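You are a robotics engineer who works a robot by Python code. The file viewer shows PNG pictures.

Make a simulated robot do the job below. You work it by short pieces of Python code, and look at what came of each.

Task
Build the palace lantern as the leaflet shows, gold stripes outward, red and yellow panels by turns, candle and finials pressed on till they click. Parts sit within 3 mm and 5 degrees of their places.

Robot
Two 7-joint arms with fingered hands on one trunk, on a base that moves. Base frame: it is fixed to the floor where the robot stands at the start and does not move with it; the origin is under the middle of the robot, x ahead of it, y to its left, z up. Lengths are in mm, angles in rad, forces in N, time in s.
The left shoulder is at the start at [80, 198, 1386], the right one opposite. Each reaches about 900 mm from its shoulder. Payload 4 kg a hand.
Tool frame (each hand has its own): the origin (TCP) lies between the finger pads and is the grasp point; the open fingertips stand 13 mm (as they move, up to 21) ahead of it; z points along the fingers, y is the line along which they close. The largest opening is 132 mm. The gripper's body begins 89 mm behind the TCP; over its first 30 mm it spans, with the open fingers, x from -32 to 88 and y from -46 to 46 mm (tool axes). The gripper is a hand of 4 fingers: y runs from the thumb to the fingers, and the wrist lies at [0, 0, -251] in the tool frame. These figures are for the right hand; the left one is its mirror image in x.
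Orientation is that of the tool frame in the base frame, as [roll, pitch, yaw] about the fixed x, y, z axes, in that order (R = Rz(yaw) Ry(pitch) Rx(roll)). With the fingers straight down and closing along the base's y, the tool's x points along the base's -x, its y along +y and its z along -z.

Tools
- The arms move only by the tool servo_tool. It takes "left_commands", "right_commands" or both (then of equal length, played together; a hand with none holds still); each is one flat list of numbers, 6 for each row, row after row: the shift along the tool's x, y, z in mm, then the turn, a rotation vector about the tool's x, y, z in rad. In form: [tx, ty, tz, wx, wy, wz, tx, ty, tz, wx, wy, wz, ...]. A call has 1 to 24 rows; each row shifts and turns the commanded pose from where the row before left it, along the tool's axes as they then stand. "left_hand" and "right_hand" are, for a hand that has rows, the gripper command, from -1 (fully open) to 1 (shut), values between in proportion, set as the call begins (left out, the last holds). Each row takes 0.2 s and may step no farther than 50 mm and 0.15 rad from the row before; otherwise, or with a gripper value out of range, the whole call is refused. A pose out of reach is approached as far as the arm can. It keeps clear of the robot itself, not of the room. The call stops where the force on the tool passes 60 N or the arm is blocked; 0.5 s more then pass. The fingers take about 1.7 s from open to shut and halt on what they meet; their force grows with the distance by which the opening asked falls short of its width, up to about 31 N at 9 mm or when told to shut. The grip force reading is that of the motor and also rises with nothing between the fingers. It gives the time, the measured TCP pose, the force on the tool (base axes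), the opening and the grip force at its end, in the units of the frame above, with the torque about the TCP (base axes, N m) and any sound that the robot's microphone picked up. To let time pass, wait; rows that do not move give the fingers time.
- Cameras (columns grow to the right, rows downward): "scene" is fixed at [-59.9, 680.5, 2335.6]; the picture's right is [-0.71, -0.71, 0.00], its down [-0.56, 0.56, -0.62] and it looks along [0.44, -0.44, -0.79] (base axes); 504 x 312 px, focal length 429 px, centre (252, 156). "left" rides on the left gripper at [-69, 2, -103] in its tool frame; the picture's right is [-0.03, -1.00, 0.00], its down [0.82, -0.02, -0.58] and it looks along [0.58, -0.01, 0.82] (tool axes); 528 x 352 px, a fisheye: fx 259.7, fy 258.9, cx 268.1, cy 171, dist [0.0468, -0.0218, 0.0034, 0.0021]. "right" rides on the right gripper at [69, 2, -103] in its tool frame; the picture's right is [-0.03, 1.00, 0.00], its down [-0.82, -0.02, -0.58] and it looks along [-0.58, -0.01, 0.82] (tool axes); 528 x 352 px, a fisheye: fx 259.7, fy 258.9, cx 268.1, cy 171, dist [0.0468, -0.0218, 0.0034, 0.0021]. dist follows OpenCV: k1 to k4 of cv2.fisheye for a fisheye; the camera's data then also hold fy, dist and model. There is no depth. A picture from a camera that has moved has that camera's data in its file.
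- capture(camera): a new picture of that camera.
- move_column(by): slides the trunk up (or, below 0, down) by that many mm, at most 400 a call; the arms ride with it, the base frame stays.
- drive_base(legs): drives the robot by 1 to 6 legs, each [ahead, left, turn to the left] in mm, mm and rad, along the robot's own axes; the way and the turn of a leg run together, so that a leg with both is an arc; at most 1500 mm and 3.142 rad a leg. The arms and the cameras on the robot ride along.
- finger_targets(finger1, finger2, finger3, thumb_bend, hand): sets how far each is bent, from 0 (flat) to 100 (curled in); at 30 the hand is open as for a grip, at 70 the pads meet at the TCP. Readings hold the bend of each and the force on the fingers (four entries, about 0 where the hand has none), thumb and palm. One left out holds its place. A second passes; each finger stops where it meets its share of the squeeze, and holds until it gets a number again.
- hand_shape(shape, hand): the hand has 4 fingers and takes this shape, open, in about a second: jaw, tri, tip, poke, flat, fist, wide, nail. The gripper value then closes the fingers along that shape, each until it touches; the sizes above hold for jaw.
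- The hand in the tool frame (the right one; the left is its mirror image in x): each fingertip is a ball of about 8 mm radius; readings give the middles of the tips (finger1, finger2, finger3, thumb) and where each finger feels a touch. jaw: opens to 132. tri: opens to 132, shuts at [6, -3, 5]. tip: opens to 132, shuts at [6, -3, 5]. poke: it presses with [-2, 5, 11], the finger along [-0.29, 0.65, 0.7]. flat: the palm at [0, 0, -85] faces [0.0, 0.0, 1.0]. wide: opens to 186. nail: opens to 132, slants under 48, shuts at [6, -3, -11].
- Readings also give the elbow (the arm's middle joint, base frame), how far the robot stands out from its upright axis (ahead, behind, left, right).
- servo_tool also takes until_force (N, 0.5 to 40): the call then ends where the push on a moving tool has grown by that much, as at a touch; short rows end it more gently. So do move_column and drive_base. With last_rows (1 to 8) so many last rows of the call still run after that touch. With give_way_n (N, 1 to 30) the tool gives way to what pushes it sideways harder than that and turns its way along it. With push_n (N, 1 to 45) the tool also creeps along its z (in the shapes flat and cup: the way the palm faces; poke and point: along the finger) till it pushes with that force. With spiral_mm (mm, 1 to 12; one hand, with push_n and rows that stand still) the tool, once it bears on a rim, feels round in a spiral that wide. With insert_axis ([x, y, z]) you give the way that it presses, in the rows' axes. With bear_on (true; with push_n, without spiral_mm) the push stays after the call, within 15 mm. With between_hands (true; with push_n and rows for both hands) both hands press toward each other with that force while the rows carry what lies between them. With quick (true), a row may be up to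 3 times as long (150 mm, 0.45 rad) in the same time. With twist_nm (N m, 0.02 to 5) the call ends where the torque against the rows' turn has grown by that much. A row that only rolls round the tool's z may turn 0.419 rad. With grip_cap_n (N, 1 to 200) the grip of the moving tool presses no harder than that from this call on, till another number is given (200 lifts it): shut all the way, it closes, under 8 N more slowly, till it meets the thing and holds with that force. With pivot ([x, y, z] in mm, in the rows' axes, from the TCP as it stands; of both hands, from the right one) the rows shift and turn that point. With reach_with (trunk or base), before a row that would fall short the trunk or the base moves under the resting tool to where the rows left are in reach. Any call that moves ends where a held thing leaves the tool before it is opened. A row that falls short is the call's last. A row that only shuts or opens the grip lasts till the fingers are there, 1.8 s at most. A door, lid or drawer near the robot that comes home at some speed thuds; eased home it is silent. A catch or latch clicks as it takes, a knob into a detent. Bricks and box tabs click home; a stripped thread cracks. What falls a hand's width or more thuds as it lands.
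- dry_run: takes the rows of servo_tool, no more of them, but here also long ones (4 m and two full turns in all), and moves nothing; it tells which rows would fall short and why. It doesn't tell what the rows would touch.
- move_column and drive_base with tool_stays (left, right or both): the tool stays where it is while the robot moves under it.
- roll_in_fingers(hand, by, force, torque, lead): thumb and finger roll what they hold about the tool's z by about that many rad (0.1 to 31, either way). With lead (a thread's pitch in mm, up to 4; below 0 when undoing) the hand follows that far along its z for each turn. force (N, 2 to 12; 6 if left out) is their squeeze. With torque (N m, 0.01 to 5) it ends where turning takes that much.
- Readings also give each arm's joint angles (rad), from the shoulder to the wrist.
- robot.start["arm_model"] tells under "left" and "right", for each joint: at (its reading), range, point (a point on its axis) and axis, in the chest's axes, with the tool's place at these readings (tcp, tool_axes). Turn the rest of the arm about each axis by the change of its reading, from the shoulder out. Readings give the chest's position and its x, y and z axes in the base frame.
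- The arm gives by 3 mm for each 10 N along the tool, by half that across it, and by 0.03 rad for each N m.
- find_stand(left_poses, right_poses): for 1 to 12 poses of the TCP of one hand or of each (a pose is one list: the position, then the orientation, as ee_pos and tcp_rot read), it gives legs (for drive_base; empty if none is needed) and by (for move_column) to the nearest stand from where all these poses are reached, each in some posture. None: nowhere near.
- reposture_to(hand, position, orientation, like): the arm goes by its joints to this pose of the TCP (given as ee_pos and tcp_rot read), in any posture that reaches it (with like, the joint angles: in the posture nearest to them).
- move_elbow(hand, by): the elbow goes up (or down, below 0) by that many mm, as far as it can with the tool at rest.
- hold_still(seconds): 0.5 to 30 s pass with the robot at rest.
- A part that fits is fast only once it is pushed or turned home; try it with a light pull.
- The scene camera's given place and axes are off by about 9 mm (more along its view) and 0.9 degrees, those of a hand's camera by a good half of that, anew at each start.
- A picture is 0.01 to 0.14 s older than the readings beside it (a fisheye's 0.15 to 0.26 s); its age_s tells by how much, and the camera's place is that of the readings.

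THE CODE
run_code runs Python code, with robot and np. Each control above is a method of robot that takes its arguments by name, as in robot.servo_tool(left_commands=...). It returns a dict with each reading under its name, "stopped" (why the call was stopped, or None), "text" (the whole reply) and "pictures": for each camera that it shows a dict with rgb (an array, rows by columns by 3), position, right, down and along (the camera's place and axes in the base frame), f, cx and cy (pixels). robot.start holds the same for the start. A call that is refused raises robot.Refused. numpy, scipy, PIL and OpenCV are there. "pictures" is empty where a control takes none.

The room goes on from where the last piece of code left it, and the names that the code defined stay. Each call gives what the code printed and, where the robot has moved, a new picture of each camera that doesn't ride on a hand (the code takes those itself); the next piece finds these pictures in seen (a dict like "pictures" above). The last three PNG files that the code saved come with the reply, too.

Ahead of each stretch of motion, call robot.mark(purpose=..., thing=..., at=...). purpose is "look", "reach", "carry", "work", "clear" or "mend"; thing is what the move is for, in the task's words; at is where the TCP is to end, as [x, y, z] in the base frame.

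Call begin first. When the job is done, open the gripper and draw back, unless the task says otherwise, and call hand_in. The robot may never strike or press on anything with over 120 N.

Request:
begin()

```text
The code runs in /workdir/runs/start0.
clock: 0.0
left_ee_pos: [526.7, 55.8, 986.8]
left_tcp_rot: [-3.141, -0.002, 3.142]
left_force: [-0.6, 1.3, -0.1]
left_torque: [0.02, -0.03, 0.01]
left_opening: 132.1
left_finger_force: 0.1
left_shape: jaw
left_bend: [30.0, 30.0, 30.0, 30.0]
left_finger forces: [0.0, 0.0, 0.0, 0.1, 0.1, 0.0]
left_fingertips: [[-18.7, 74.5, 5.2], [18.6, 73.8, 4.3], [18.2, -73.5, 5.6], [-18.0, -74.1, 5.4]]
left_joint angles: [-0.309, 0.215, 0.574, 1.267, 1.869, 2.836, -2.534]
left_elbow: [250.9, 144.7, 1131.6]
right_ee_pos: [332.5, -202.2, 1047.6]
right_tcp_rot: [-3.14, 0.0, 3.141]
right_force: [0.0, 0.2, -0.3]
right_torque: [-0.03, 0.02, -0.02]
right_opening: 131.9
right_finger_force: 0.1
right_shape: jaw
right_bend: [30.0, 30.0, 30.0, 30.0]
right_finger forces: [0.0, 0.0, 0.1, 0.1, 0.0, 0.1]
right_fingertips: [[17.9, 73.8, 4.5], [-17.8, 74.4, 5.3], [-17.2, -74.4, 4.3], [18.5, -74.0, 4.9]]
right_joint angles: [0.017, -1.131, 1.66, 1.532, 1.847, 2.861, 0.258]
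right_elbow: [41.8, -197.4, 1187.2]
trunk travel left (down, up): [-795.0, 45.0]
robot x, y, heading: [-1.3, 2.9, -0.0]
stands out: [622.0, 275.0, 282.0, 285.0]
chest position: [2.4, -0.5, 1385.6]
chest axes: [[1.0, 0.0, -0.0016], [0.0, 1.0, 0.0004], [0.0016, -0.0004, 1.0]]
at 0 s; pictures: scene
```

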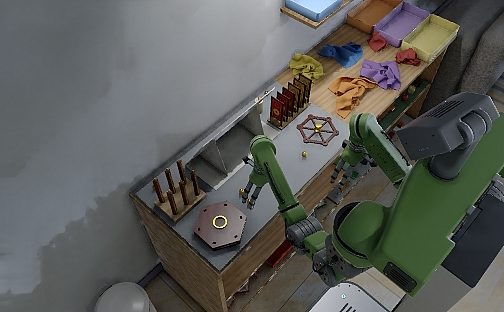

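```python
from PIL import Image
import numpy as np, cv2, json
print({k:(type(v)) for k,v in robot.start.items()})
print(robot.start['text'])
def save(p,name,s=2):
    im=Image.fromarray(p['rgb']); im=im.resize((im.width*s,im.height*s),Image.LANCZOS); im.save(name)
P={}
for c in ['scene','left','right']:
    r=robot.capture(camera=c); P[c]=r['pictures'][c]
    print({k:v for k,v in P[c].items() if k!='rgb'})
save(P['scene'],'scene.png',3); save(P['left'],'left.png',2); save(P['right'],'right.png',2)
print(robot.start['arm_model'])
```

```text
{'stopped': <class 'NoneType'>, 'text': <class 'str'>, 'clock': <class 'float'>, 'left_ee_pos': <class 'list'>, 'left_tcp_rot': <class 'list'>, 'left_force': <class 'list'>, 'left_torque': <class 'list'>, 'left_opening': <class 'float'>, 'left_finger_force': <class 'float'>, 'left_shape': <class 'str'>, 'left_bend': <class 'list'>, 'left_finger forces': <class 'list'>, 'left_fingertips': <class 'list'>, 'left_joint angles': <class 'list'>, 'left_elbow': <class 'list'>, 'right_ee_pos': <class 'list'>, 'right_tcp_rot': <class 'list'>, 'right_force': <class 'list'>, 'right_torque': <class 'list'>, 'right_opening': <class 'float'>, 'right_finger_force': <class 'float'>, 'right_shape': <class 'str'>, 'right_bend': <class 'list'>, 'right_finger forces': <class 'list'>, 'right_fingertips': <class 'list'>, 'right_joint angles': <class 'list'>, 'right_elbow': <class 'list'>, 'trunk travel left (down, up)': <class 'list'>, 'robot x, y, heading': <class 'list'>, 'stands out': <class 'list'>, 'chest position': <class 'list'>, 'chest axes': <class 'list'>, 'pictures': <class 'dict'>, 'arm_model': <class 'dict'>}
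clock: 0.0
left_ee_pos: [526.7, 55.8, 986.8]
left_tcp_rot: [-3.141, -0.002, 3.142]
left_force: [-0.6, 1.3, -0.1]
left_torque: [0.02, -0.03, 0.01]
left_opening: 132.1
left_finger_force: 0.1
left_shape: jaw
left_bend: [30.0, 30.0, 30.0, 30.0]
left_finger forces: [0.0, 0.0, 0.0, 0.1, 0.1, 0.0]
left_fingertips: [[-18.7, 74.5, 5.2], [18.6, 73.8, 4.3], [18.2, -73.5, 5.6], [-18.0, -74.1, 5.4]]
left_joint angles: [-0.309, 0.215, 0.574, 1.267, 1.869, 2.836, -2.534]
left_elbow: [250.9, 144.7, 1131.6]
right_ee_pos: [332.5, -202.2, 1047.6]
right_tcp_rot: [-3.14, 0.0, 3.141]
right_force: [0.0, 0.2, -0.3]
right_torque: [-0.03, 0.02, -0.02]
right_opening: 131.9
right_finger_force: 0.1
right_shape: jaw
right_bend: [30.0, 30.0, 30.0, 30.0]
right_finger forces: [0.0, 0.0, 0.1, 0.1, 0.0, 0.1]
right_fingertips: [[17.9, 73.8, 4.5], [-17.8, 74.4, 5.3], [-17.2, -74.4, 4.3], [18.5, -74.0, 4.9]]
right_joint angles: [0.017, -1.131, 1.66, 1.532, 1.847, 2.861, 0.258]
right_elbow: [41.8, -197.4, 1187.2]
trunk travel left (down, up): [-795.0, 45.0]
robot x, y, heading: [-1.3, 2.9, -0.0]
stands out: [622.0, 275.0, 282.0, 285.0]
chest position: [2.4, -0.5, 1385.6]
chest axes: [[1.0, 0.0, -0.0016], [0.0, 1.0, 0.0004], [0.0016, -0.0004, 1.0]]
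{'position': array([ -59.9,  680.5, 2335.6]), 'right': array([-0.7083, -0.7059,  0.    ]), 'down': array([-0.5559,  0.5577, -0.6163]), 'along': array([ 0.4351, -0.4365, -0.7875]), 'f': 428.6, 'cx': 252.0, 'cy': 156.0, 'age_s': 0.02}
{'position': array([ 595.5,   56. , 1088.5]), 'right': array([ 2.600e-02, -9.997e-01,  5.000e-04]), 'down': array([-0.8159, -0.0209,  0.5778]), 'along': array([-0.5775, -0.0154, -0.8162]), 'f': 259.7, 'cx': 268.1, 'cy': 171.0, 'fy': 258.9, 'dist': array([ 0.0468, -0.0218,  0.0034,  0.0021]), 'model': 'fisheye', 'age_s': 0.181}
{'position': array([ 263.9, -199.1, 1150.7]), 'right': array([2.540e-02, 9.997e-01, 4.000e-04]), 'down': array([ 0.8163, -0.021 ,  0.5773]), 'along': array([ 0.5771, -0.0143, -0.8166]), 'f': 259.7, 'cx': 268.1, 'cy': 171.0, 'fy': 258.9, 'dist': array([ 0.0468, -0.0218,  0.0034,  0.0021]), 'model': 'fisheye', 'age_s': 0.165}
{'left': {'at': [-0.30875, 0.21485, 0.57334, 1.26711, 1.8696, 2.83599, -2.53387], 'range': [[-1.8675, 1.8675], [-1.15192, 2.16421], [-0.45379, 1.65806], [0.03491, 2.56563], [-2.86234, 2.86234], [-2.86234, 2.86234], [-3.00197, 3.00197]], 'point': [[77.6, 198.2, 100.2], [77.8, 198.1, 0.2], [112.1, 187.2, -163.8], [249.9, 143.2, -256.5], [348.2, 111.9, -242.7], [523.0, 56.1, -145.8], [523.2, 56.1, -215.8]], 'axis': [[-0.0016, 0.0004, 1.0], [-0.3039, -0.9527, -0.0001], [-0.3039, -0.9527, -0.0001], [-0.3039, -0.9527, -0.0001], [-0.8423, 0.2687, -0.4672], [-0.7122, 0.4947, 0.498], [-0.0025, 0.0007, 1.0]], 'slides': [False, False, False, False, False, False, False], 'tcp': [523.6, 55.9, -397.1], 'tool_axes': [[-1.0, -0.0002, -0.0025], [-0.0002, 1.0, -0.0007], [0.0025, -0.0007, -1.0]]}, 'right': {'at': [0.01745, -1.13062, 1.65946, 1.53327, 1.84708, 2.8599, 0.25883], 'range': [[-1.8675, 1.8675], [-1.15192, 2.16421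], [-0.45379, 1.65806], [0.03491, 2.56563], [-2.86234, 2.86234], [-2.86234, 2.86234], [-3.00197, 3.00197]], 'point': [[77.6, -196.9, 100.4], [77.8, -196.9, 0.3], [-74.0, -194.3, -71.5], [42.0, -196.4, -198.1], [145.1, -198.2, -183.6], [327.8, -201.4, -85.4], [328.1, -201.4, -155.4]], 'axis': [[0.0016, -0.0004, -1.0], [-0.0175, -0.9998, 0.0004], [-0.0175, -0.9998, 0.0004], [-0.0175, -0.9998, 0.0004], [0.8808, -0.0152, 0.4732], [0.8389, 0.2214, -0.4973], [0.0035, -0.0004, -1.0]], 'slides': [False, False, False, False, False, False, False], 'tcp': [328.7, -201.4, -336.8], 'tool_axes': [[-1.0, 0.0001, -0.0035], [0.0001, 1.0, -0.0004], [0.0035, -0.0004, -1.0]]}}
at 0 s; pictures: scene.png, left.png, right.png
```

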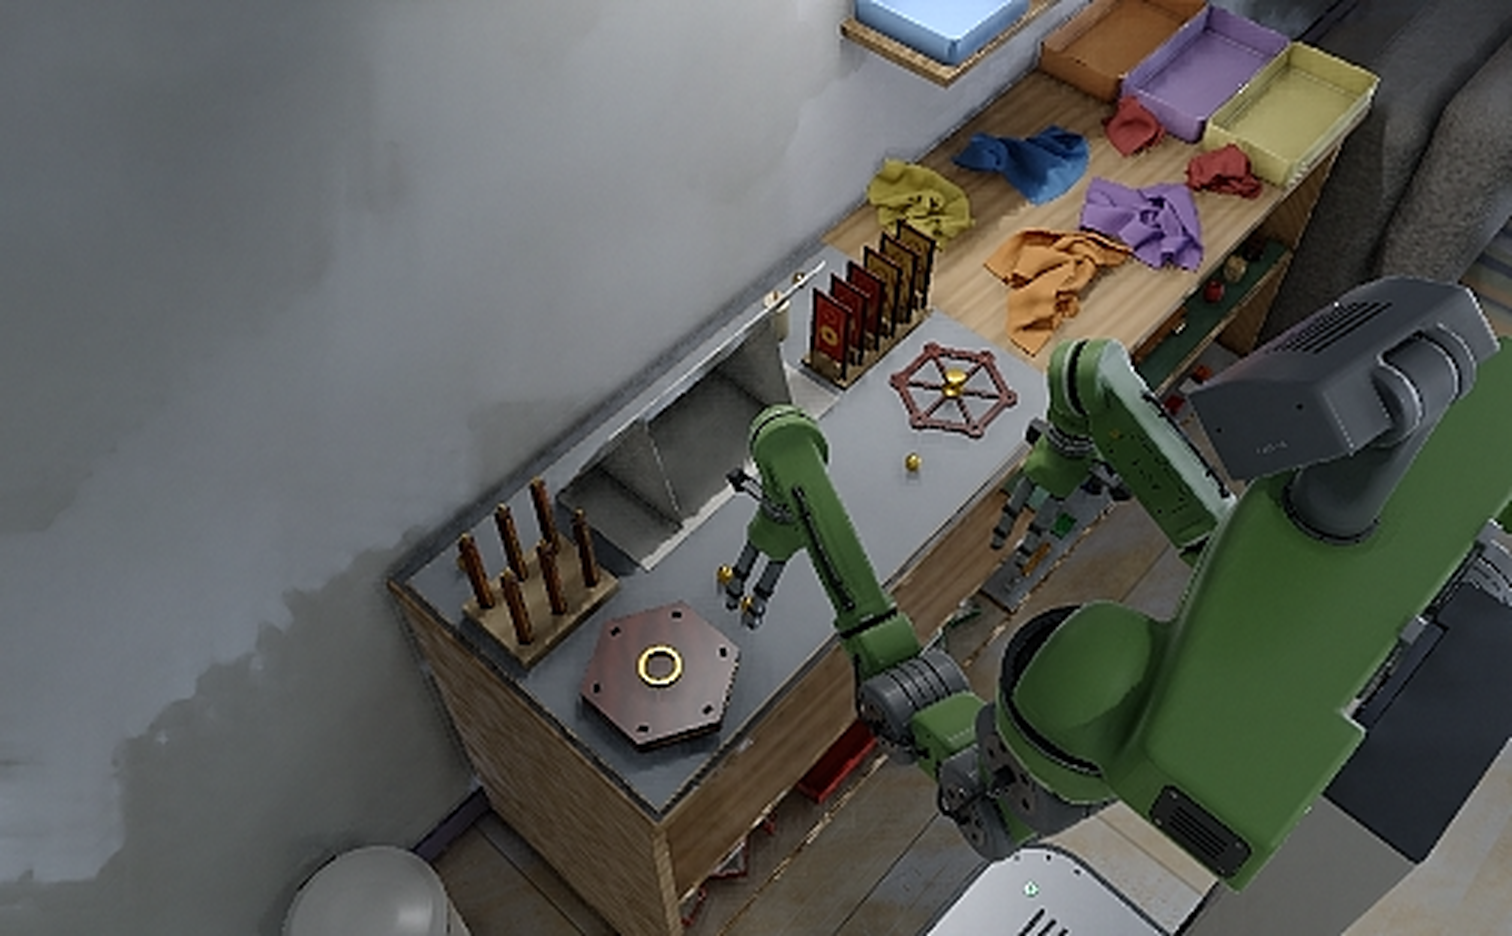

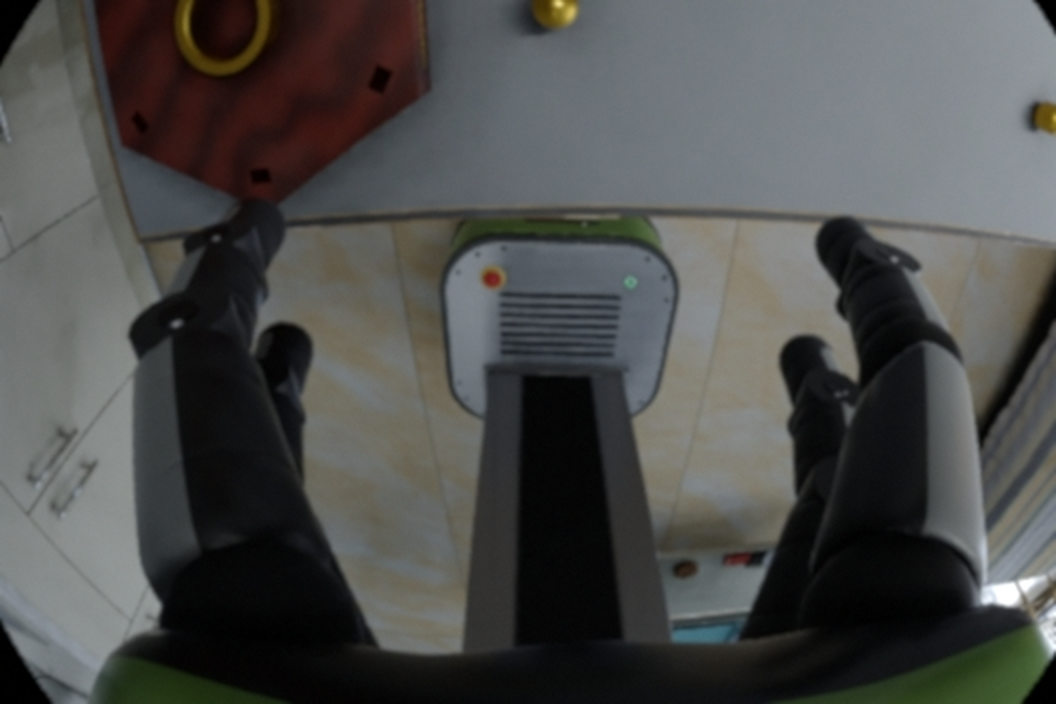

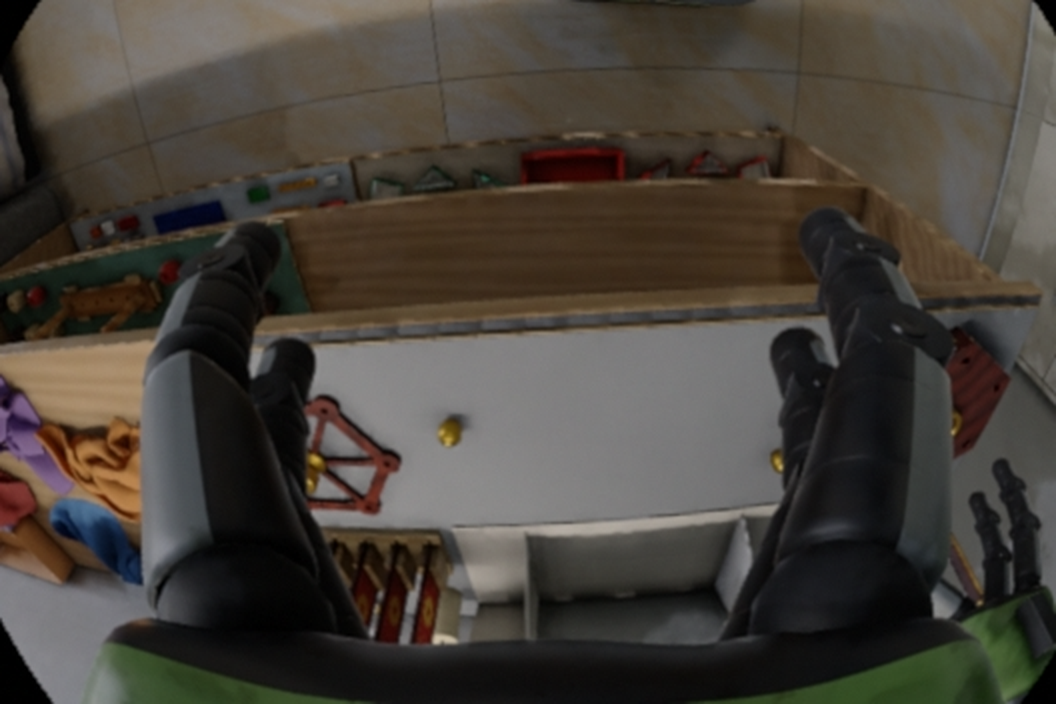

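```python
def avg(c,n=6):
    ps=[robot.capture(camera=c)['pictures'][c] for _ in range(n)]
    p=dict(ps[-1]); p['rgb']=np.mean([q['rgb'].astype(float) for q in ps],0).round().astype(np.uint8); return p
def crop(p,box,name,s=8,gain=1.0):
    a=p['rgb'] if isinstance(p,dict) else p
    if gain!=1: a=(255*(a/255.)**(1/gain)).astype(np.uint8)
    im=Image.fromarray(a).crop(box); im=im.resize((im.width*s,im.height*s),Image.BICUBIC); im.save(name)
S0=avg('scene')
crop(S0,(120,130,280,280),'a.png',7,1.3)
crop(S0,(220,50,370,180),'b.png',8,1.3)
R0=avg('right'); L0=avg('left')
crop(R0,(120,160,420,330),'c.png',5,1.3)
```

```text
at 0 s; pictures: a.png, b.png, c.png
```

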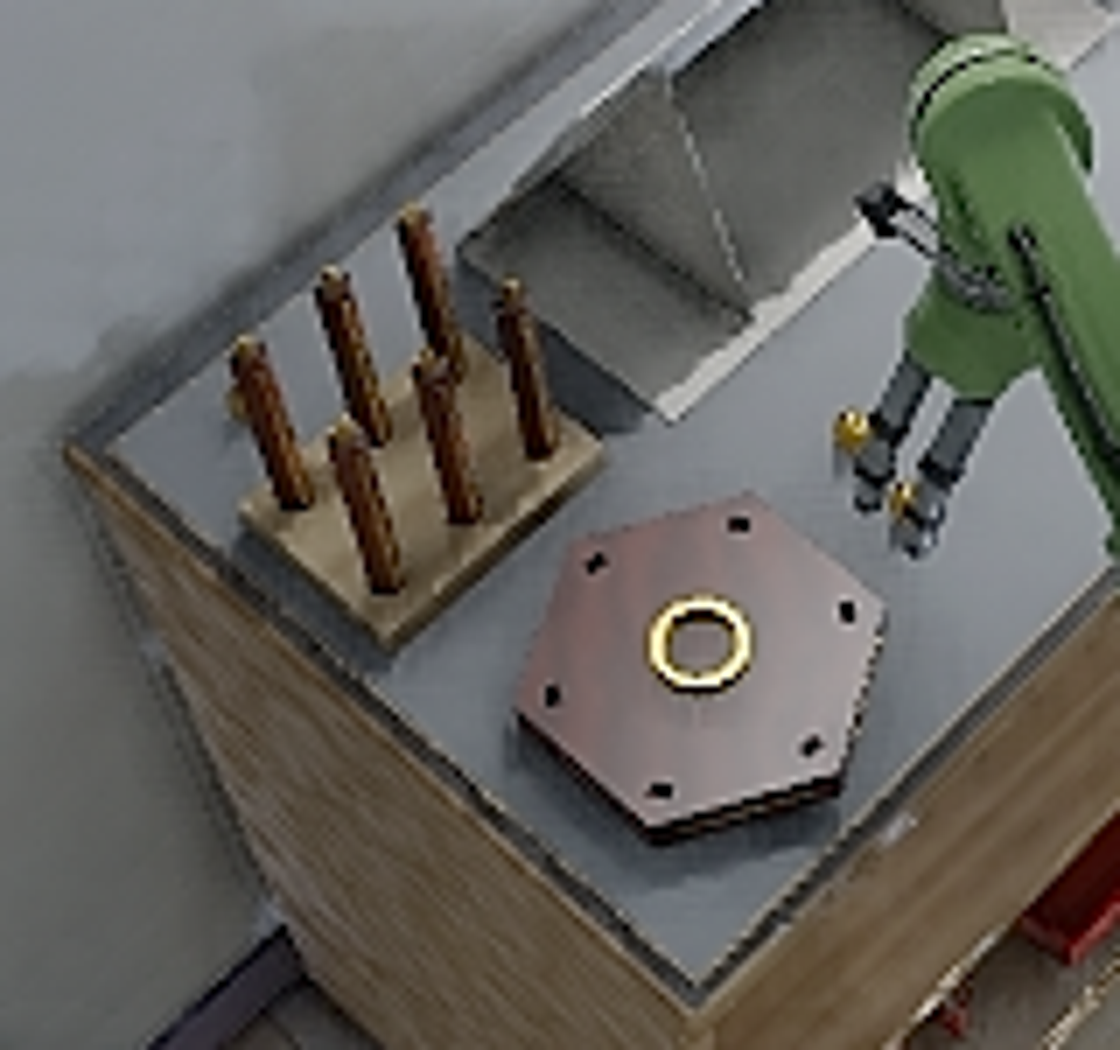

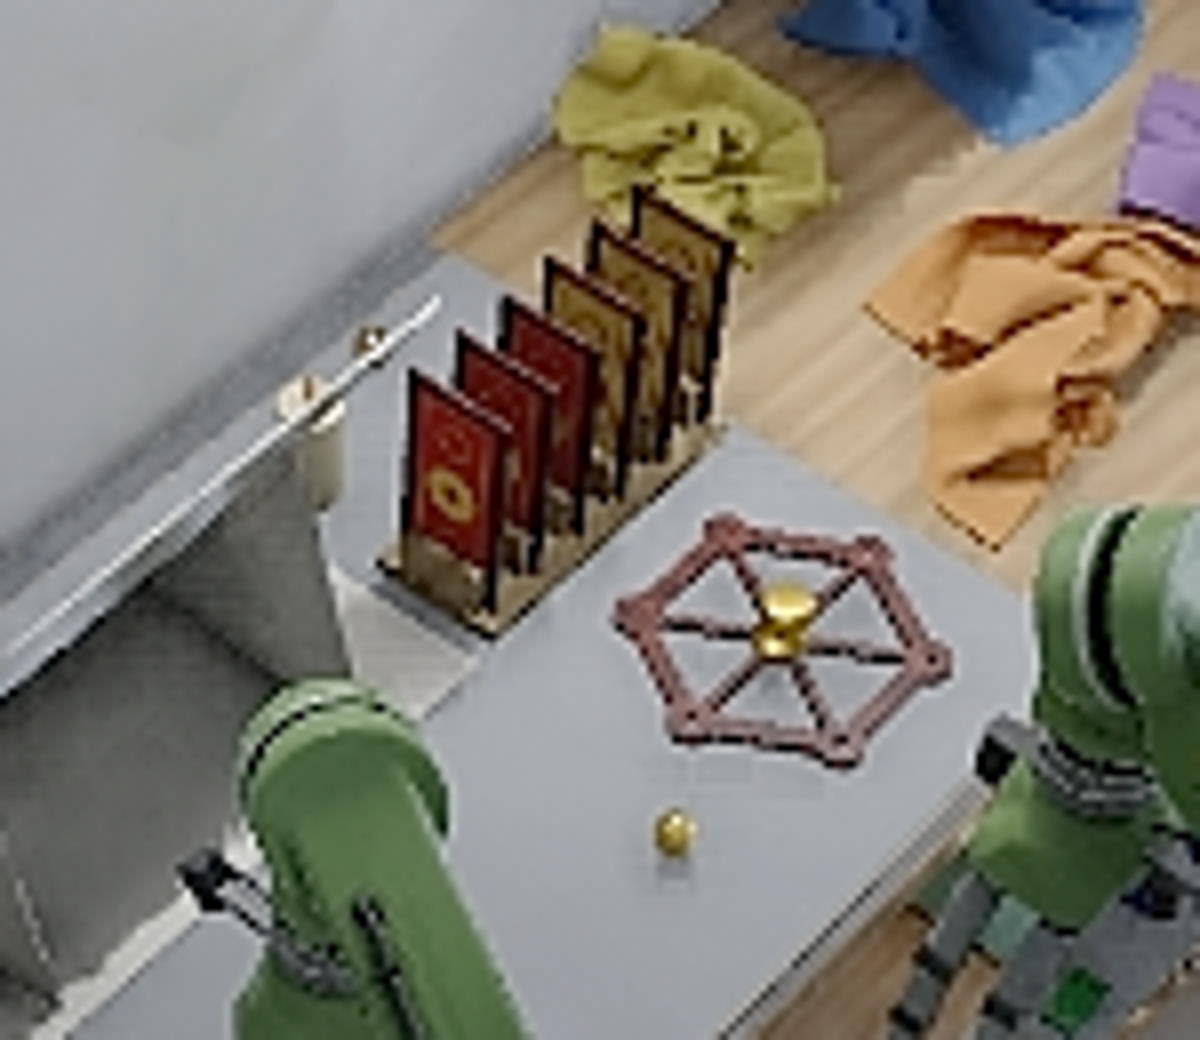

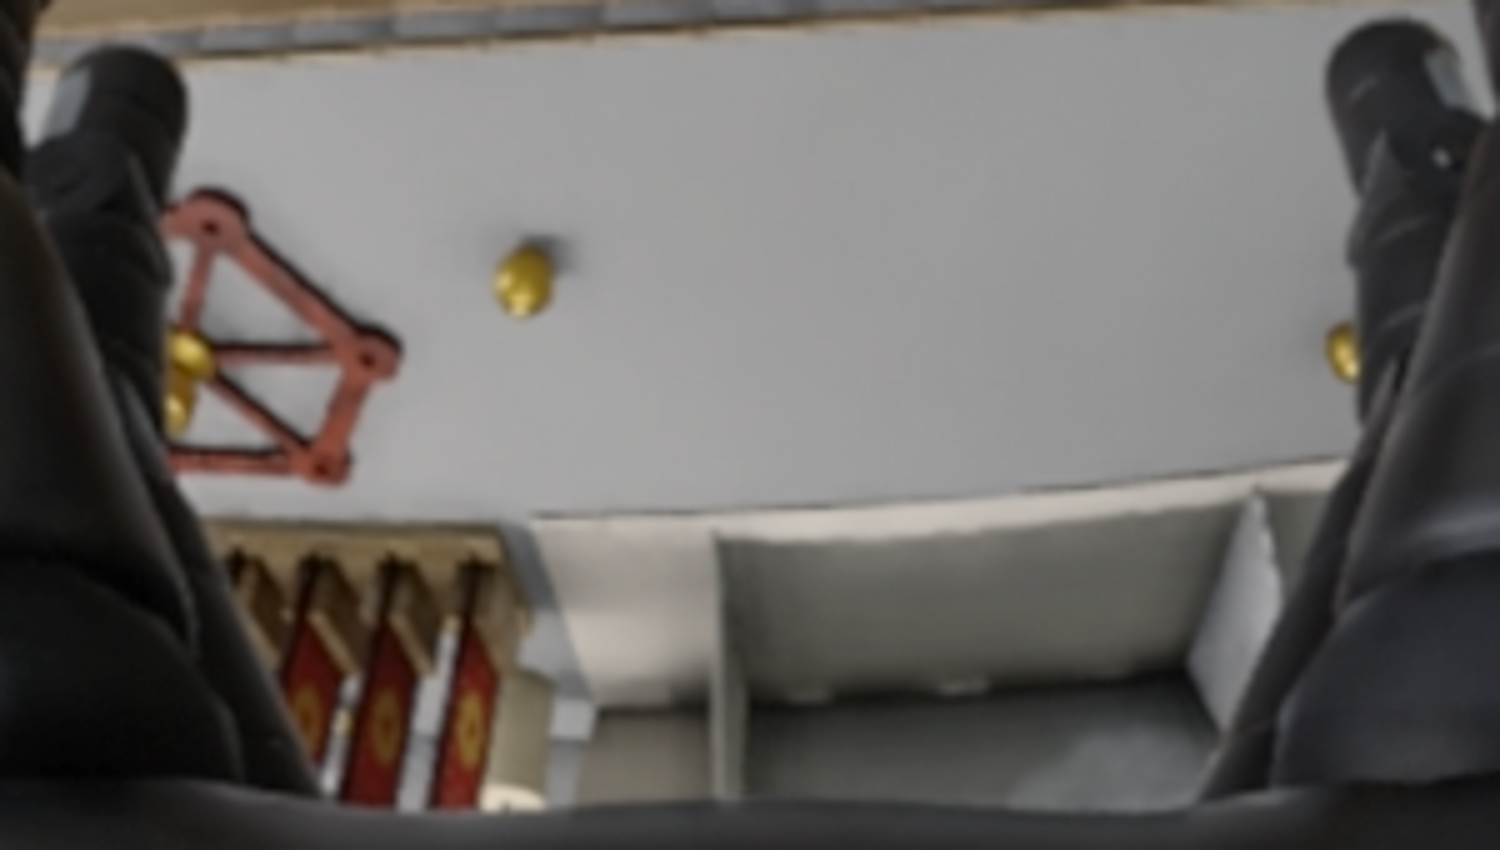

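```python
from scipy.spatial.transform import Rotation as Rot
from scipy.optimize import least_squares
def ray(p,u,v):
    if p.get('model')=='fisheye':
        x=(u-p['cx'])/p['f']; y=(v-p['cy'])/p['fy']; rd=np.hypot(x,y); k=p['dist']; th=rd
        for _ in range(20):
            t2=th*th; f=th*(1+k[0]*t2+k[1]*t2**2+k[2]*t2**3+k[3]*t2**4)-rd
            df=1+3*k[0]*t2+5*k[1]*t2**2+7*k[2]*t2**3+9*k[3]*t2**4; th-=f/df
        s=np.sin(th)/max(rd,1e-9); d=np.array([x*s,y*s,np.cos(th)])
    else:
        d=np.array([(u-p['cx'])/p['f'],(v-p['cy'])/p['f'],1.]); d/=np.linalg.norm(d)
    d=d[0]*np.array(p['right'])+d[1]*np.array(p['down'])+d[2]*np.array(p['along'])
    return np.array(p['position'],float),d/np.linalg.norm(d)
def proj(p,X):
    X=np.atleast_2d(np.array(X,float))-np.array(p['position'])
    x=X@np.array(p['right']); y=X@np.array(p['down']); z=X@np.array(p['along'])
    if p.get('model')=='fisheye':
        r=np.hypot(x,y); th=np.arctan2(r,z); k=p['dist']; t2=th*th
        rd=th*(1+k[0]*t2+k[1]*t2**2+k[2]*t2**3+k[3]*t2**4); s=rd/np.maximum(r,1e-9)
        return np.stack([p['cx']+p['f']*x*s,p['cy']+p['fy']*y*s],1)
    return np.stack([p['cx']+p['f']*x/z,p['cy']+p['f']*y/z],1)
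def onz(p,u,v,z):
    o,d=ray(p,u,v); return o+d*(z-o[2])/d[2]
def tri(*obs):
    A=np.zeros((3,3)); b=np.zeros(3); rs=[]
    for p,u,v in obs:
        o,d=ray(p,u,v); M=np.eye(3)-np.outer(d,d); A+=M; b+=M@o; rs.append((o,M))
    X=np.linalg.solve(A,b); return X,[round(float(np.linalg.norm(M@(X-o))),1) for o,M in rs]
np.set_printoptions(precision=1,suppress=True,linewidth=160)
# finial right
print(tri((S0,220+674/8-.5,50+832/8-.5),(R0,120+523/5-.5,160+282/5-.5),(L0,523,58.5)))
print('ring',tri((S0,120+700/7-.5,130+643/7-.5),(L0,111.5,11)))
print('hole',tri((S0,120+847/7-.5,130+611/7-.5),(L0,189.5,39.3)))
print('hole',tri((S0,120+811/7-.5,130+746/7-.5),(L0,130,87.7)))
print('hole',tri((S0,120+661/7-.5,130+790/7-.5),(L0,69.5,61)))
print('fin',tri((S0,120+902/7-.5,130+498/7-.5),(L0,277,4)))
print('counter corner',tri((S0,120+700/7-.5,130+990/7-.5),(L0,70,119.5),(R0,518,152)))
print('card base corner',tri((S0,220+490/8-.5,50+650/8-.5),(R0,120+530/5-.5,160+518/5-.5)))
print('crown corner',tri((S0,220+688/8-.5,50+724/8-.5),(R0,120+367/5-.5,160+358/5-.5)))
print('crown corner',tri((S0,220+840/8-.5,50+748/8-.5),(R0,120+210/5-.5,160+227/5-.5)))
print('crown corner',tri((S0,220+636/8-.5,50+612/8-.5),(R0,120+322/5-.5,160+467/5-.5)))
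print('candle top',tri((S0,220+310/8-.5,50+400/8-.5),(R0,120+510/5-.5,160+803/5-.5)))
```

```text
(array([ 604.7, -301.2,  823.8]), [27.0, 16.0, 11.3])
ring (array([606.8, 186.9, 876.8]), [2.0, 2.0])
hole (array([569.9, 116.7, 873.4]), [3.2, 3.2])
hole (array([528. , 184.6, 862.6]), [3.0, 3.0])
hole (array([565.4, 257.2, 859.1]), [0.1, 0.1])
fin (array([597.3,  46.9, 880.5]), [3.6, 3.6])
counter corner (array([476. , 314.8, 818.7]), [7.2, 7.3, 11.2])
card base corner (array([ 767.2, -327.1,  827.3]), [26.0, 26.0])
crown corner (array([ 655.9, -375.5,  822.2]), [20.2, 20.2])
crown corner (array([ 585.9, -425.2,  818.6]), [20.1, 20.1])
crown corner (array([ 738. , -420.4,  817.1]), [22.1, 22.1])
candle top (array([ 948.3, -358.1,  889.2]), [21.9, 21.9])
at 0 s; pictures: none, as the robot has not moved
```

```python
A=lambda x,y:(120+x/7-.5,130+y/7-.5)
B=lambda x,y:(220+x/8-.5,50+y/8-.5)
z=835
for n,uv in dict(cardFL=A(670,420),cardBL=A(458,250),cardFR=B(490,650),gusL=A(750,318),gusLback=A(560,175),cornerFL=A(700,990),cornerBL=A(105,440),matBR=B(445,252),rack1=A(388,650),rack2=A(604,455),rack3=A(240,520),prack1=B(490,640),prack2=B(378,570),prack3=B(728,430),candle=B(325,500),fin=B(370,345),fin2=A(850,432),fin3=A(240,400),fin4=B(674,840),fin5=A(902,500),crown=B(778,645),base=A(700,660)).items():
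    print(n,onz(S0,*uv,z))
for zz in (950,1000,1050,1100,1150):
    print(zz,onz(S0,*B(440,298),zz),onz(S0,*A(665,70),zz),onz(S0,*A(515,190),zz))
crop(S0,(170,70,300,200),'a.png',9,1.2)
```

```text
cardFL [752.5  83.8 835. ]
cardBL [940.8  92.  835. ]
cardFR [ 779.8 -351.7  835. ]
gusL [773.5  -1.2 835. ]
gusLback [941.    7.9 835. ]
cornerFL [475.2 312.9 835. ]
cornerBL [980.3 330.9 835. ]
matBR [1031.1 -582.8  835. ]
rack1 [749.8 301.1 835. ]
rack2 [761.8 128.1 835. ]
rack3 [878.5 308.  835. ]
prack1 [ 785.  -357.4  835. ]
prack2 [ 869.7 -351.4  835. ]
prack3 [ 798.  -587.8  835. ]
candle [ 932.  -370.3  835. ]
fin [1005.9 -486.6  835. ]
fin2 [670.1  13.7 835. ]
fin3 [946.4 256.7 835. ]
fin4 [ 611.8 -320.1  835. ]
fin5 [614.3  25.3 835. ]
crown [ 663.4 -473.1  835. ]
base [619.9 180.7 835. ]
950 [ 922.5 -454.8  950. ] [880.7 -38.3 950. ] [874.4  85.4 950. ]
1000 [ 887.  -413.9 1000. ] [ 846.7  -12.3 1000. ] [ 840.7  106.9 1000. ]
1050 [ 851.6 -372.9 1050. ] [ 812.8   13.6 1050. ] [ 807.   128.4 1050. ]
1100 [ 816.1 -331.9 1100. ] [ 778.9   39.5 1100. ] [ 773.3  149.8 1100. ]
1150 [ 780.7 -291.  1150. ] [ 744.9   65.5 1150. ] [ 739.6  171.3 1150. ]
at 0 s; pictures: a.png
```

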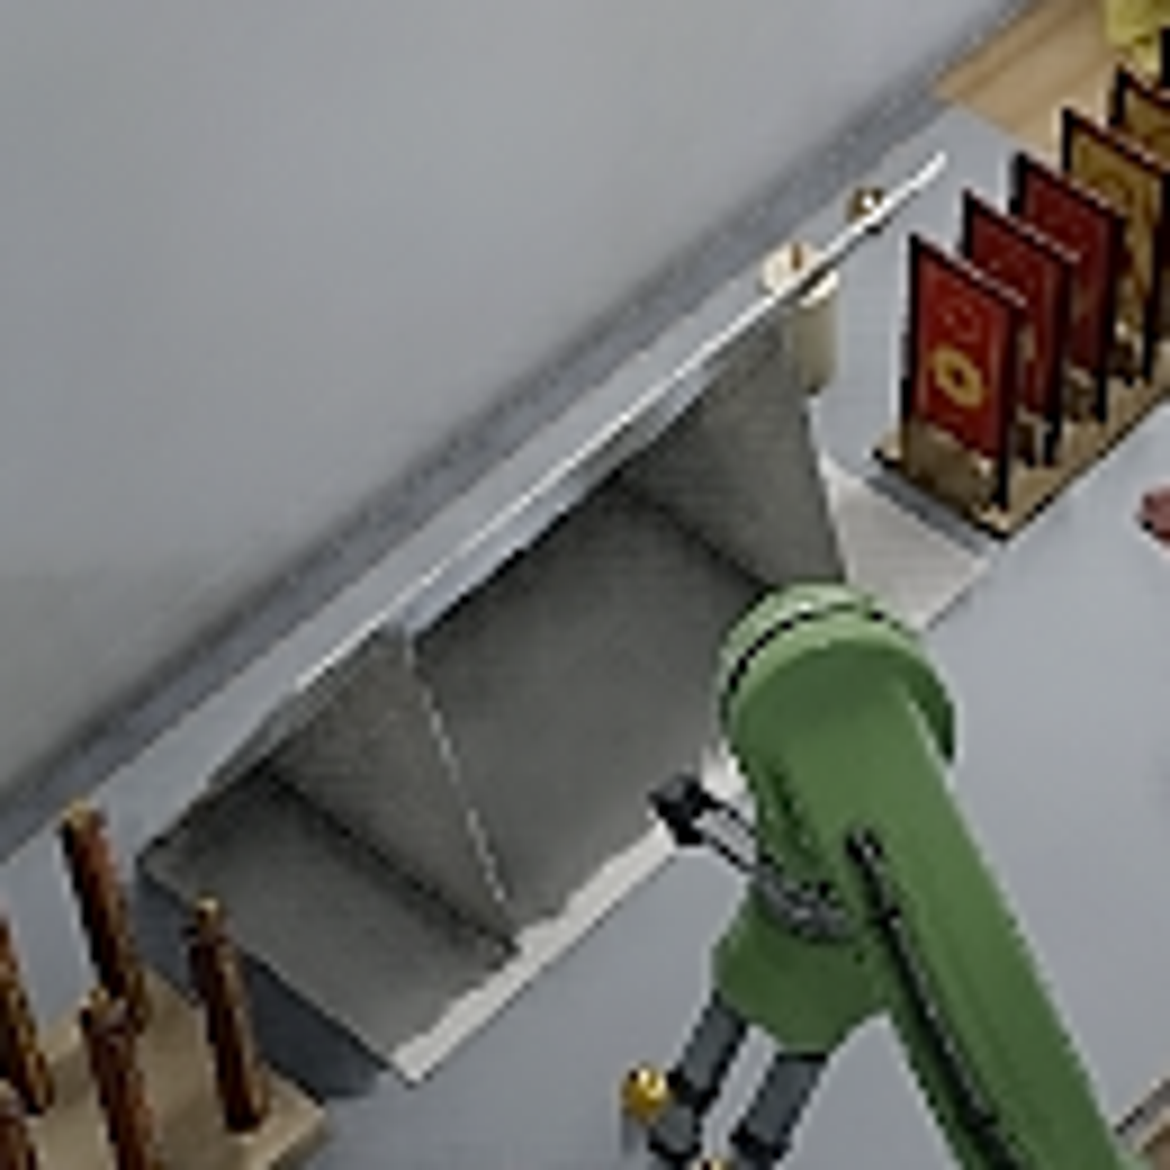

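```python
from PIL import ImageDraw
def Rm(rpy): return Rot.from_euler('xyz',rpy).as_matrix()
def over(p,pts,box,name,s=8,gain=1.0,lines=None,col=(0,255,255)):
    a=p['rgb']
    if gain!=1: a=(255*(a/255.)**(1/gain)).astype(np.uint8)
    im=Image.fromarray(a).crop(box); im=im.resize((im.width*s,im.height*s),Image.BICUBIC); d=ImageDraw.Draw(im)
    f=lambda uv:((uv[0]+.5-box[0])*s,(uv[1]+.5-box[1])*s)
    if pts is not None and len(pts):
        for uv in proj(p,pts):
            x,y=f(uv); d.ellipse([x-3,y-3,x+3,y+3],outline=col)
    for L in (lines or []):
        L=np.array(L,float); Q=np.concatenate([np.linspace(L[i],L[i+1],8) for i in range(len(L)-1)])
        d.line([f(uv) for uv in proj(p,Q)],fill=col,width=1)
    if name: im.save(name)
    return im
st=robot.start
tips=[]
for h in ('left','right'):
    R=Rm(st[h+'_tcp_rot']); t=np.array(st[h+'_ee_pos'])
    sg=-1 if h=='left' else 1
    tips+= [t+R@np.array(q) for q in [[18,74,5],[-18,74,5],[-18,-74,5],[18,-74,5],[69*sg,2,-103],[0,0,-251]]]
tips=np.array(tips)
over(S0,tips,(225,120,295,220),'a.png',10,1.3)
over(S0,tips,(320,105,400,205),'b.png',10,1.3)
i1=over(L0,tips[:4],(0,0,528,352),None,2,1.5); i2=over(R0,tips[6:10],(0,0,528,352),None,2,1.5)
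im=Image.new('RGB',(1056,1408)); im.paste(i1,(0,0)); im.paste(i2,(0,704)); im.save('c.png')
```

```text
at 0 s; pictures: a.png, b.png, c.png
```

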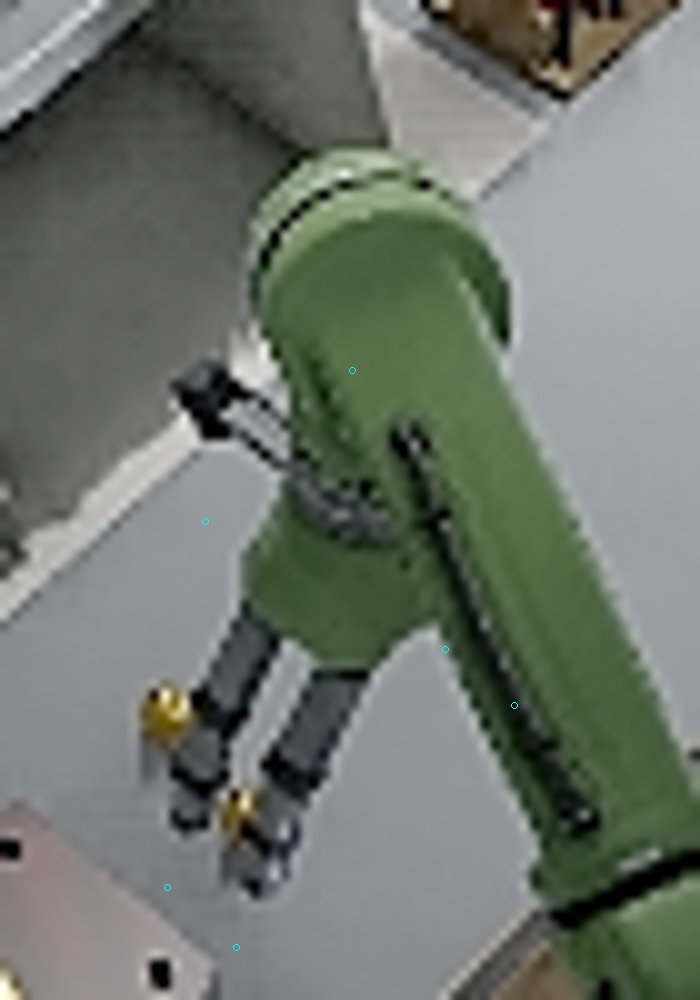

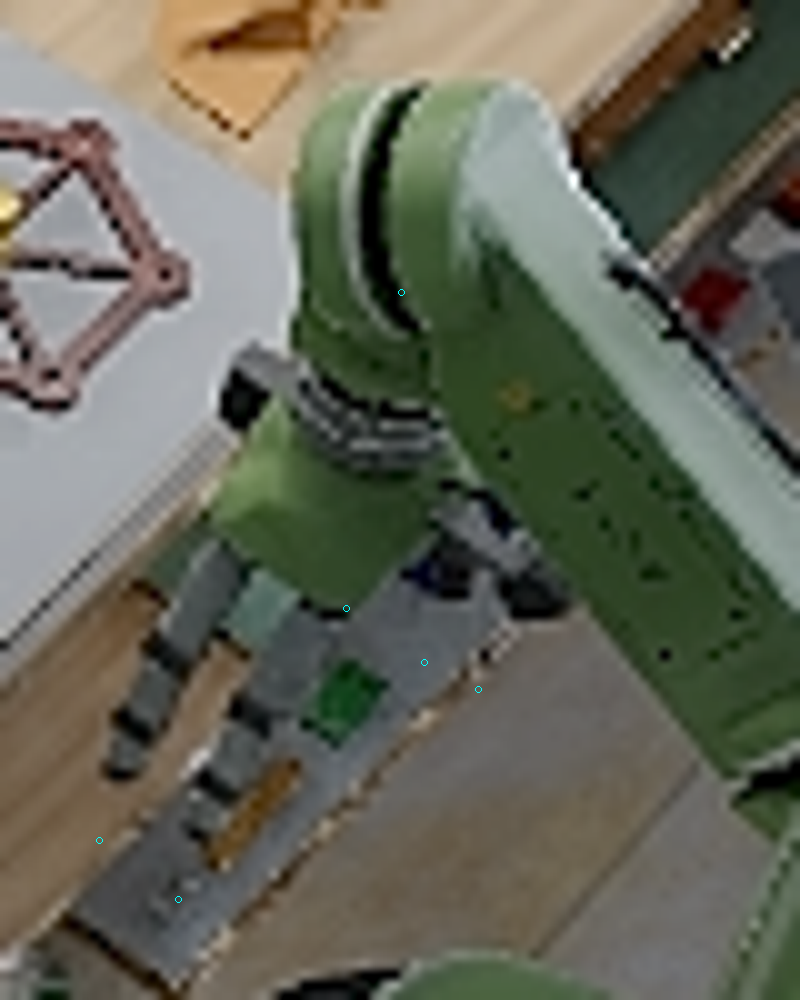

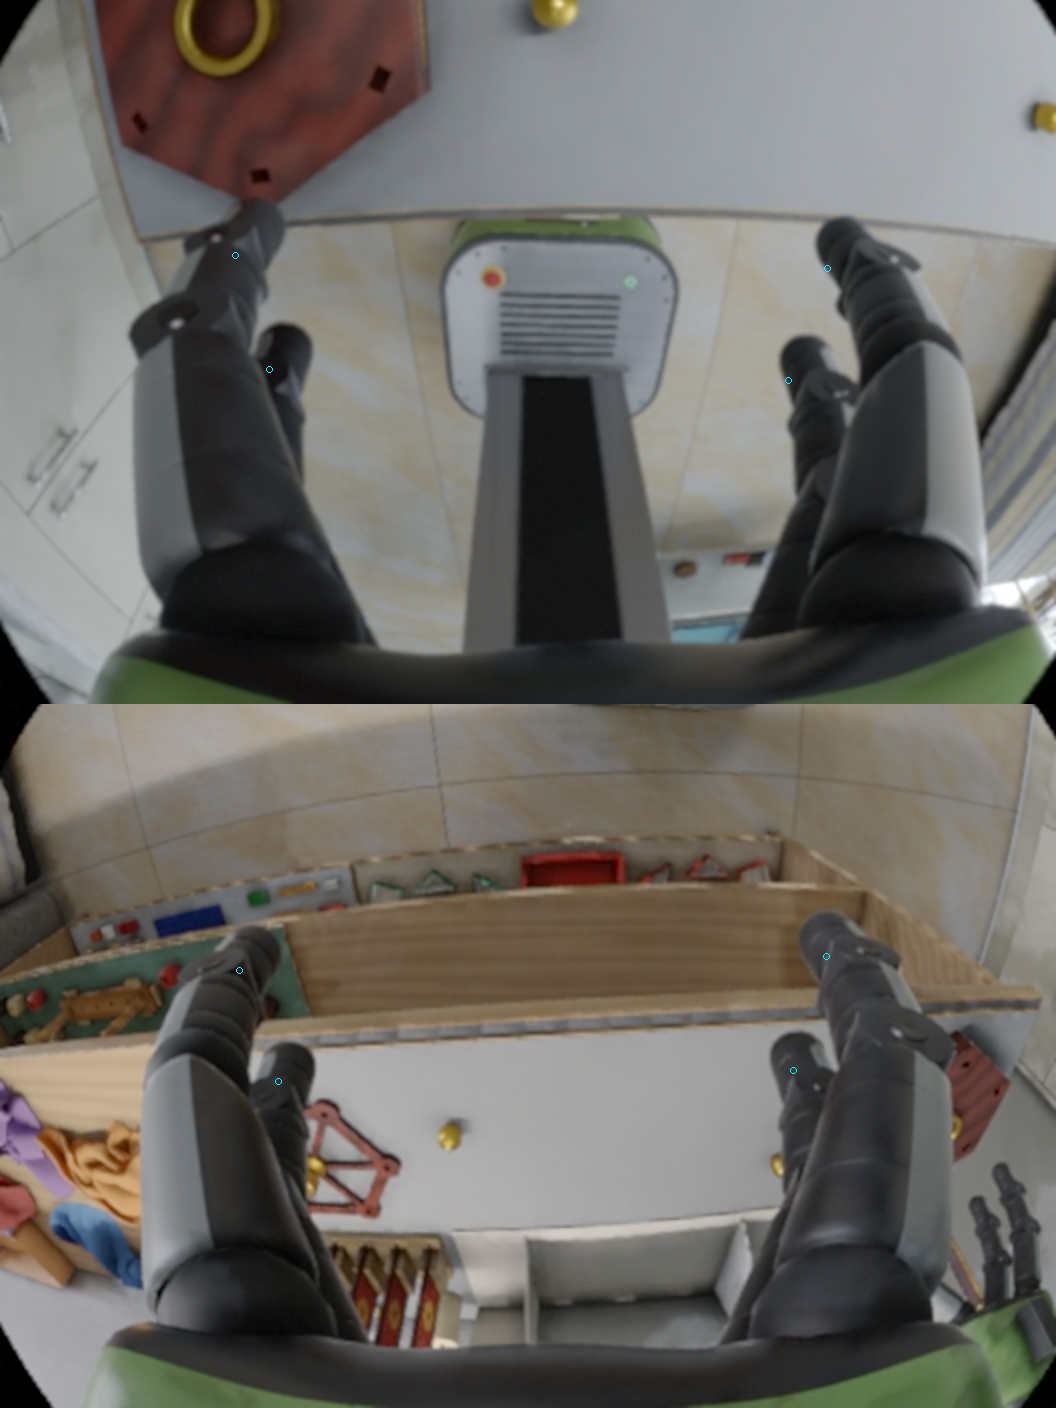

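```python
CAL={c:np.zeros(6) for c in ('scene','left','right')}
def fix(p,c=None,cal=None):
    c=c or p['cam']; v=(cal or CAL)[c]
    Rc=np.array([p['right'],p['down'],p['along']],float).T
    u,_,vt=np.linalg.svd(Rc); Rc=u@vt
    q=dict(p); q['position']=np.array(p['position'])+Rc@v[:3]
    R2=Rc@Rot.from_rotvec(v[3:]).as_matrix()
    q['right'],q['down'],q['along']=R2.T; return q
S0['cam']='scene'; L0['cam']='left'; R0['cam']='right'
h2=lambda x,y:(x/2-.5,y/2-.5)
C=lambda x,y:(120+x/5-.5,160+y/5-.5)
known=[(L0,tips[1],h2(257,228),1.5),(L0,tips[0],h2(286,349),1.5),(L0,tips[2],h2(844,245),1.5),(L0,tips[3],h2(806,362),1.5),
 (R0,tips[6],h2(828,236),1.5),(R0,tips[7],h2(797,354),1.5),(R0,tips[9],h2(252,250),1.5),(R0,tips[8],h2(288,364),1.5),
 (S0,tips[1],(225+19.0-.5,120+81.2-.5),.7),(S0,tips[0],(225+26.0-.5,120+87.5-.5),.7),
 (S0,tips[7],(320+12.3-.5,105+76.2-.5),.7),(S0,tips[6],(320+20.2-.5,105+82-.5),.7),
 (R0,tips[1],h2(978,500),1.0),(R0,tips[0],h2(1003,469),1.0)]
shared={'f4':[(S0,B(674,832)),(R0,C(523,282)),(L0,(523,58.5))],
 'ring':[(S0,A(700,643)),(L0,(111.5,11))],
 'h1':[(S0,A(847,611)),(L0,(189.5,39.3))],
 'h2':[(S0,A(811,746)),(L0,(130,87.7)),(R0,h2(996,389))],
 'h3':[(S0,A(661,790)),(L0,(69.5,61))],
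 'cc':[(S0,A(700,990)),(L0,(70,119.5))],
 'cb':[(S0,B(490,650)),(R0,C(530,518))],
 'c1':[(S0,B(688,724)),(R0,C(367,358))],'c2':[(S0,B(840,748)),(R0,C(210,227))],'c3':[(S0,B(636,612)),(R0,C(322,467))],
 'gus':[(S0,A(750,318)),(R0,C(1255,490))],
 'f5':[(S0,A(902,500)),(L0,(277,3.5))],
}
def bundle(known,shared,prior=None,verbose=True,sig=0.7):
    cams=['scene','left','right']; names=list(shared)
    X0=np.array([tri(*[(fix(p),*uv) for p,uv in shared[n]])[0] for n in names])
    x0=np.concatenate([CAL[c] for c in cams]+[X0.ravel()])
    pri={'scene':[6,6,10,.011,.011,.011],'left':[3.5,3.5,3.5,.007,.007,.007],'right':[3.5,3.5,3.5,.007,.007,.007]}
    def f(x):
        cal={c:x[6*i:6*i+6] for i,c in enumerate(cams)}; X=x[18:].reshape(-1,3); r=[cal[c]/np.array(pri[c]) for c in cams]; cache={}
        def F(p):
            if id(p) not in cache: cache[id(p)]=fix(p,cal=cal)
            return cache[id(p)]
        for p,Xk,uv,s in known: r.append((proj(F(p),Xk)[0]-uv)/s)
        for n,Xi in zip(names,X):
            for p,uv in shared[n]: r.append((proj(F(p),Xi)[0]-uv)/sig)
        return np.concatenate(r)
    s=least_squares(f,x0,loss='soft_l1',x_scale='jac')
    for i,c in enumerate(cams): CAL[c]=s.x[6*i:6*i+6].copy()
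    X=dict(zip(names,s.x[18:].reshape(-1,3)))
    if verbose:
        for c in cams: print(c,CAL[c][:3],CAL[c][3:]*1000)
        for p,Xk,uv,_ in known: print('k',p['cam'],proj(fix(p),Xk)[0]-uv,end='; ')
        print()
        for n in names: print(n,X[n],[ (proj(fix(p),X[n])[0]-uv) for p,uv in shared[n]])
    return X
X=bundle(known,shared)
```

```text
scene [-0.5 -0.4  6.5] [-17.8  -4.2   5.5]
left [-6.9  6.5 -0.3] [ 2.2  7.3 -3.1]
right [-1.2  4.4 -1.8] [ 2.6 -5.8  0. ]
k left [0.3 0.4]; k left [ 0.7 -0.8]; k left [-0.1  1.2]; k left [-0.6 -1.3]; k right [0.3 1.1]; k right [ 0.2 -0.8]; k right [-0.5  1. ]; k right [-0.1 -0.4]; k scene [-0.1  0.1]; k scene [-0.1 -0.2]; k scene [0.1 0. ]; k scene [0.1 0.1]; k right [1.4 0.5]; k right [0.3 0.1]; 
f4 [ 599.4 -291.7  819.7] [array([-0.3,  0.4]), array([ 0.1, -0.5]), array([ 0.6, -0.1])]
ring [600.5 207.5 854.5] [array([0.2, 0.1]), array([-0. , -0.1])]
h1 [563.5 134.  844.2] [array([-0.4, -0. ]), array([0.1, 0.1])]
h2 [526.2 189.4 871.7] [array([ 0.9, -7.5]), array([-0.7,  0.1]), array([-12.5,  -0.5])]
h3 [556.7 279.5 843. ] [array([-0.2, -0.1]), array([0., 0.])]
cc [471.  334.  809.8] [array([-0.4, -0.1]), array([0.1, 0.1])]
cb [ 756.3 -312.8  817.5] [array([-0.2,  1.9]), array([-0.3,  0.2])]
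c1 [ 647.3 -363.   816.6] [array([ 0.1, -0.4]), array([ 0.1, -0.1])]
c2 [ 573.  -407.5  820.2] [array([ 0.2, -0.4]), array([ 0.2, -0.1])]
c3 [ 721.9 -402.2  817.1] [array([-0.1,  0.2]), array([-0.1,  0. ])]
gus [761.1  23.1 813.2] [array([0. , 0.5]), array([-0.1,  0.2])]
f5 [596.6  53.6 830.2] [array([ 0.3, -0. ]), array([-0., -0.])]
at 0 s; pictures: none, as the robot has not moved
```

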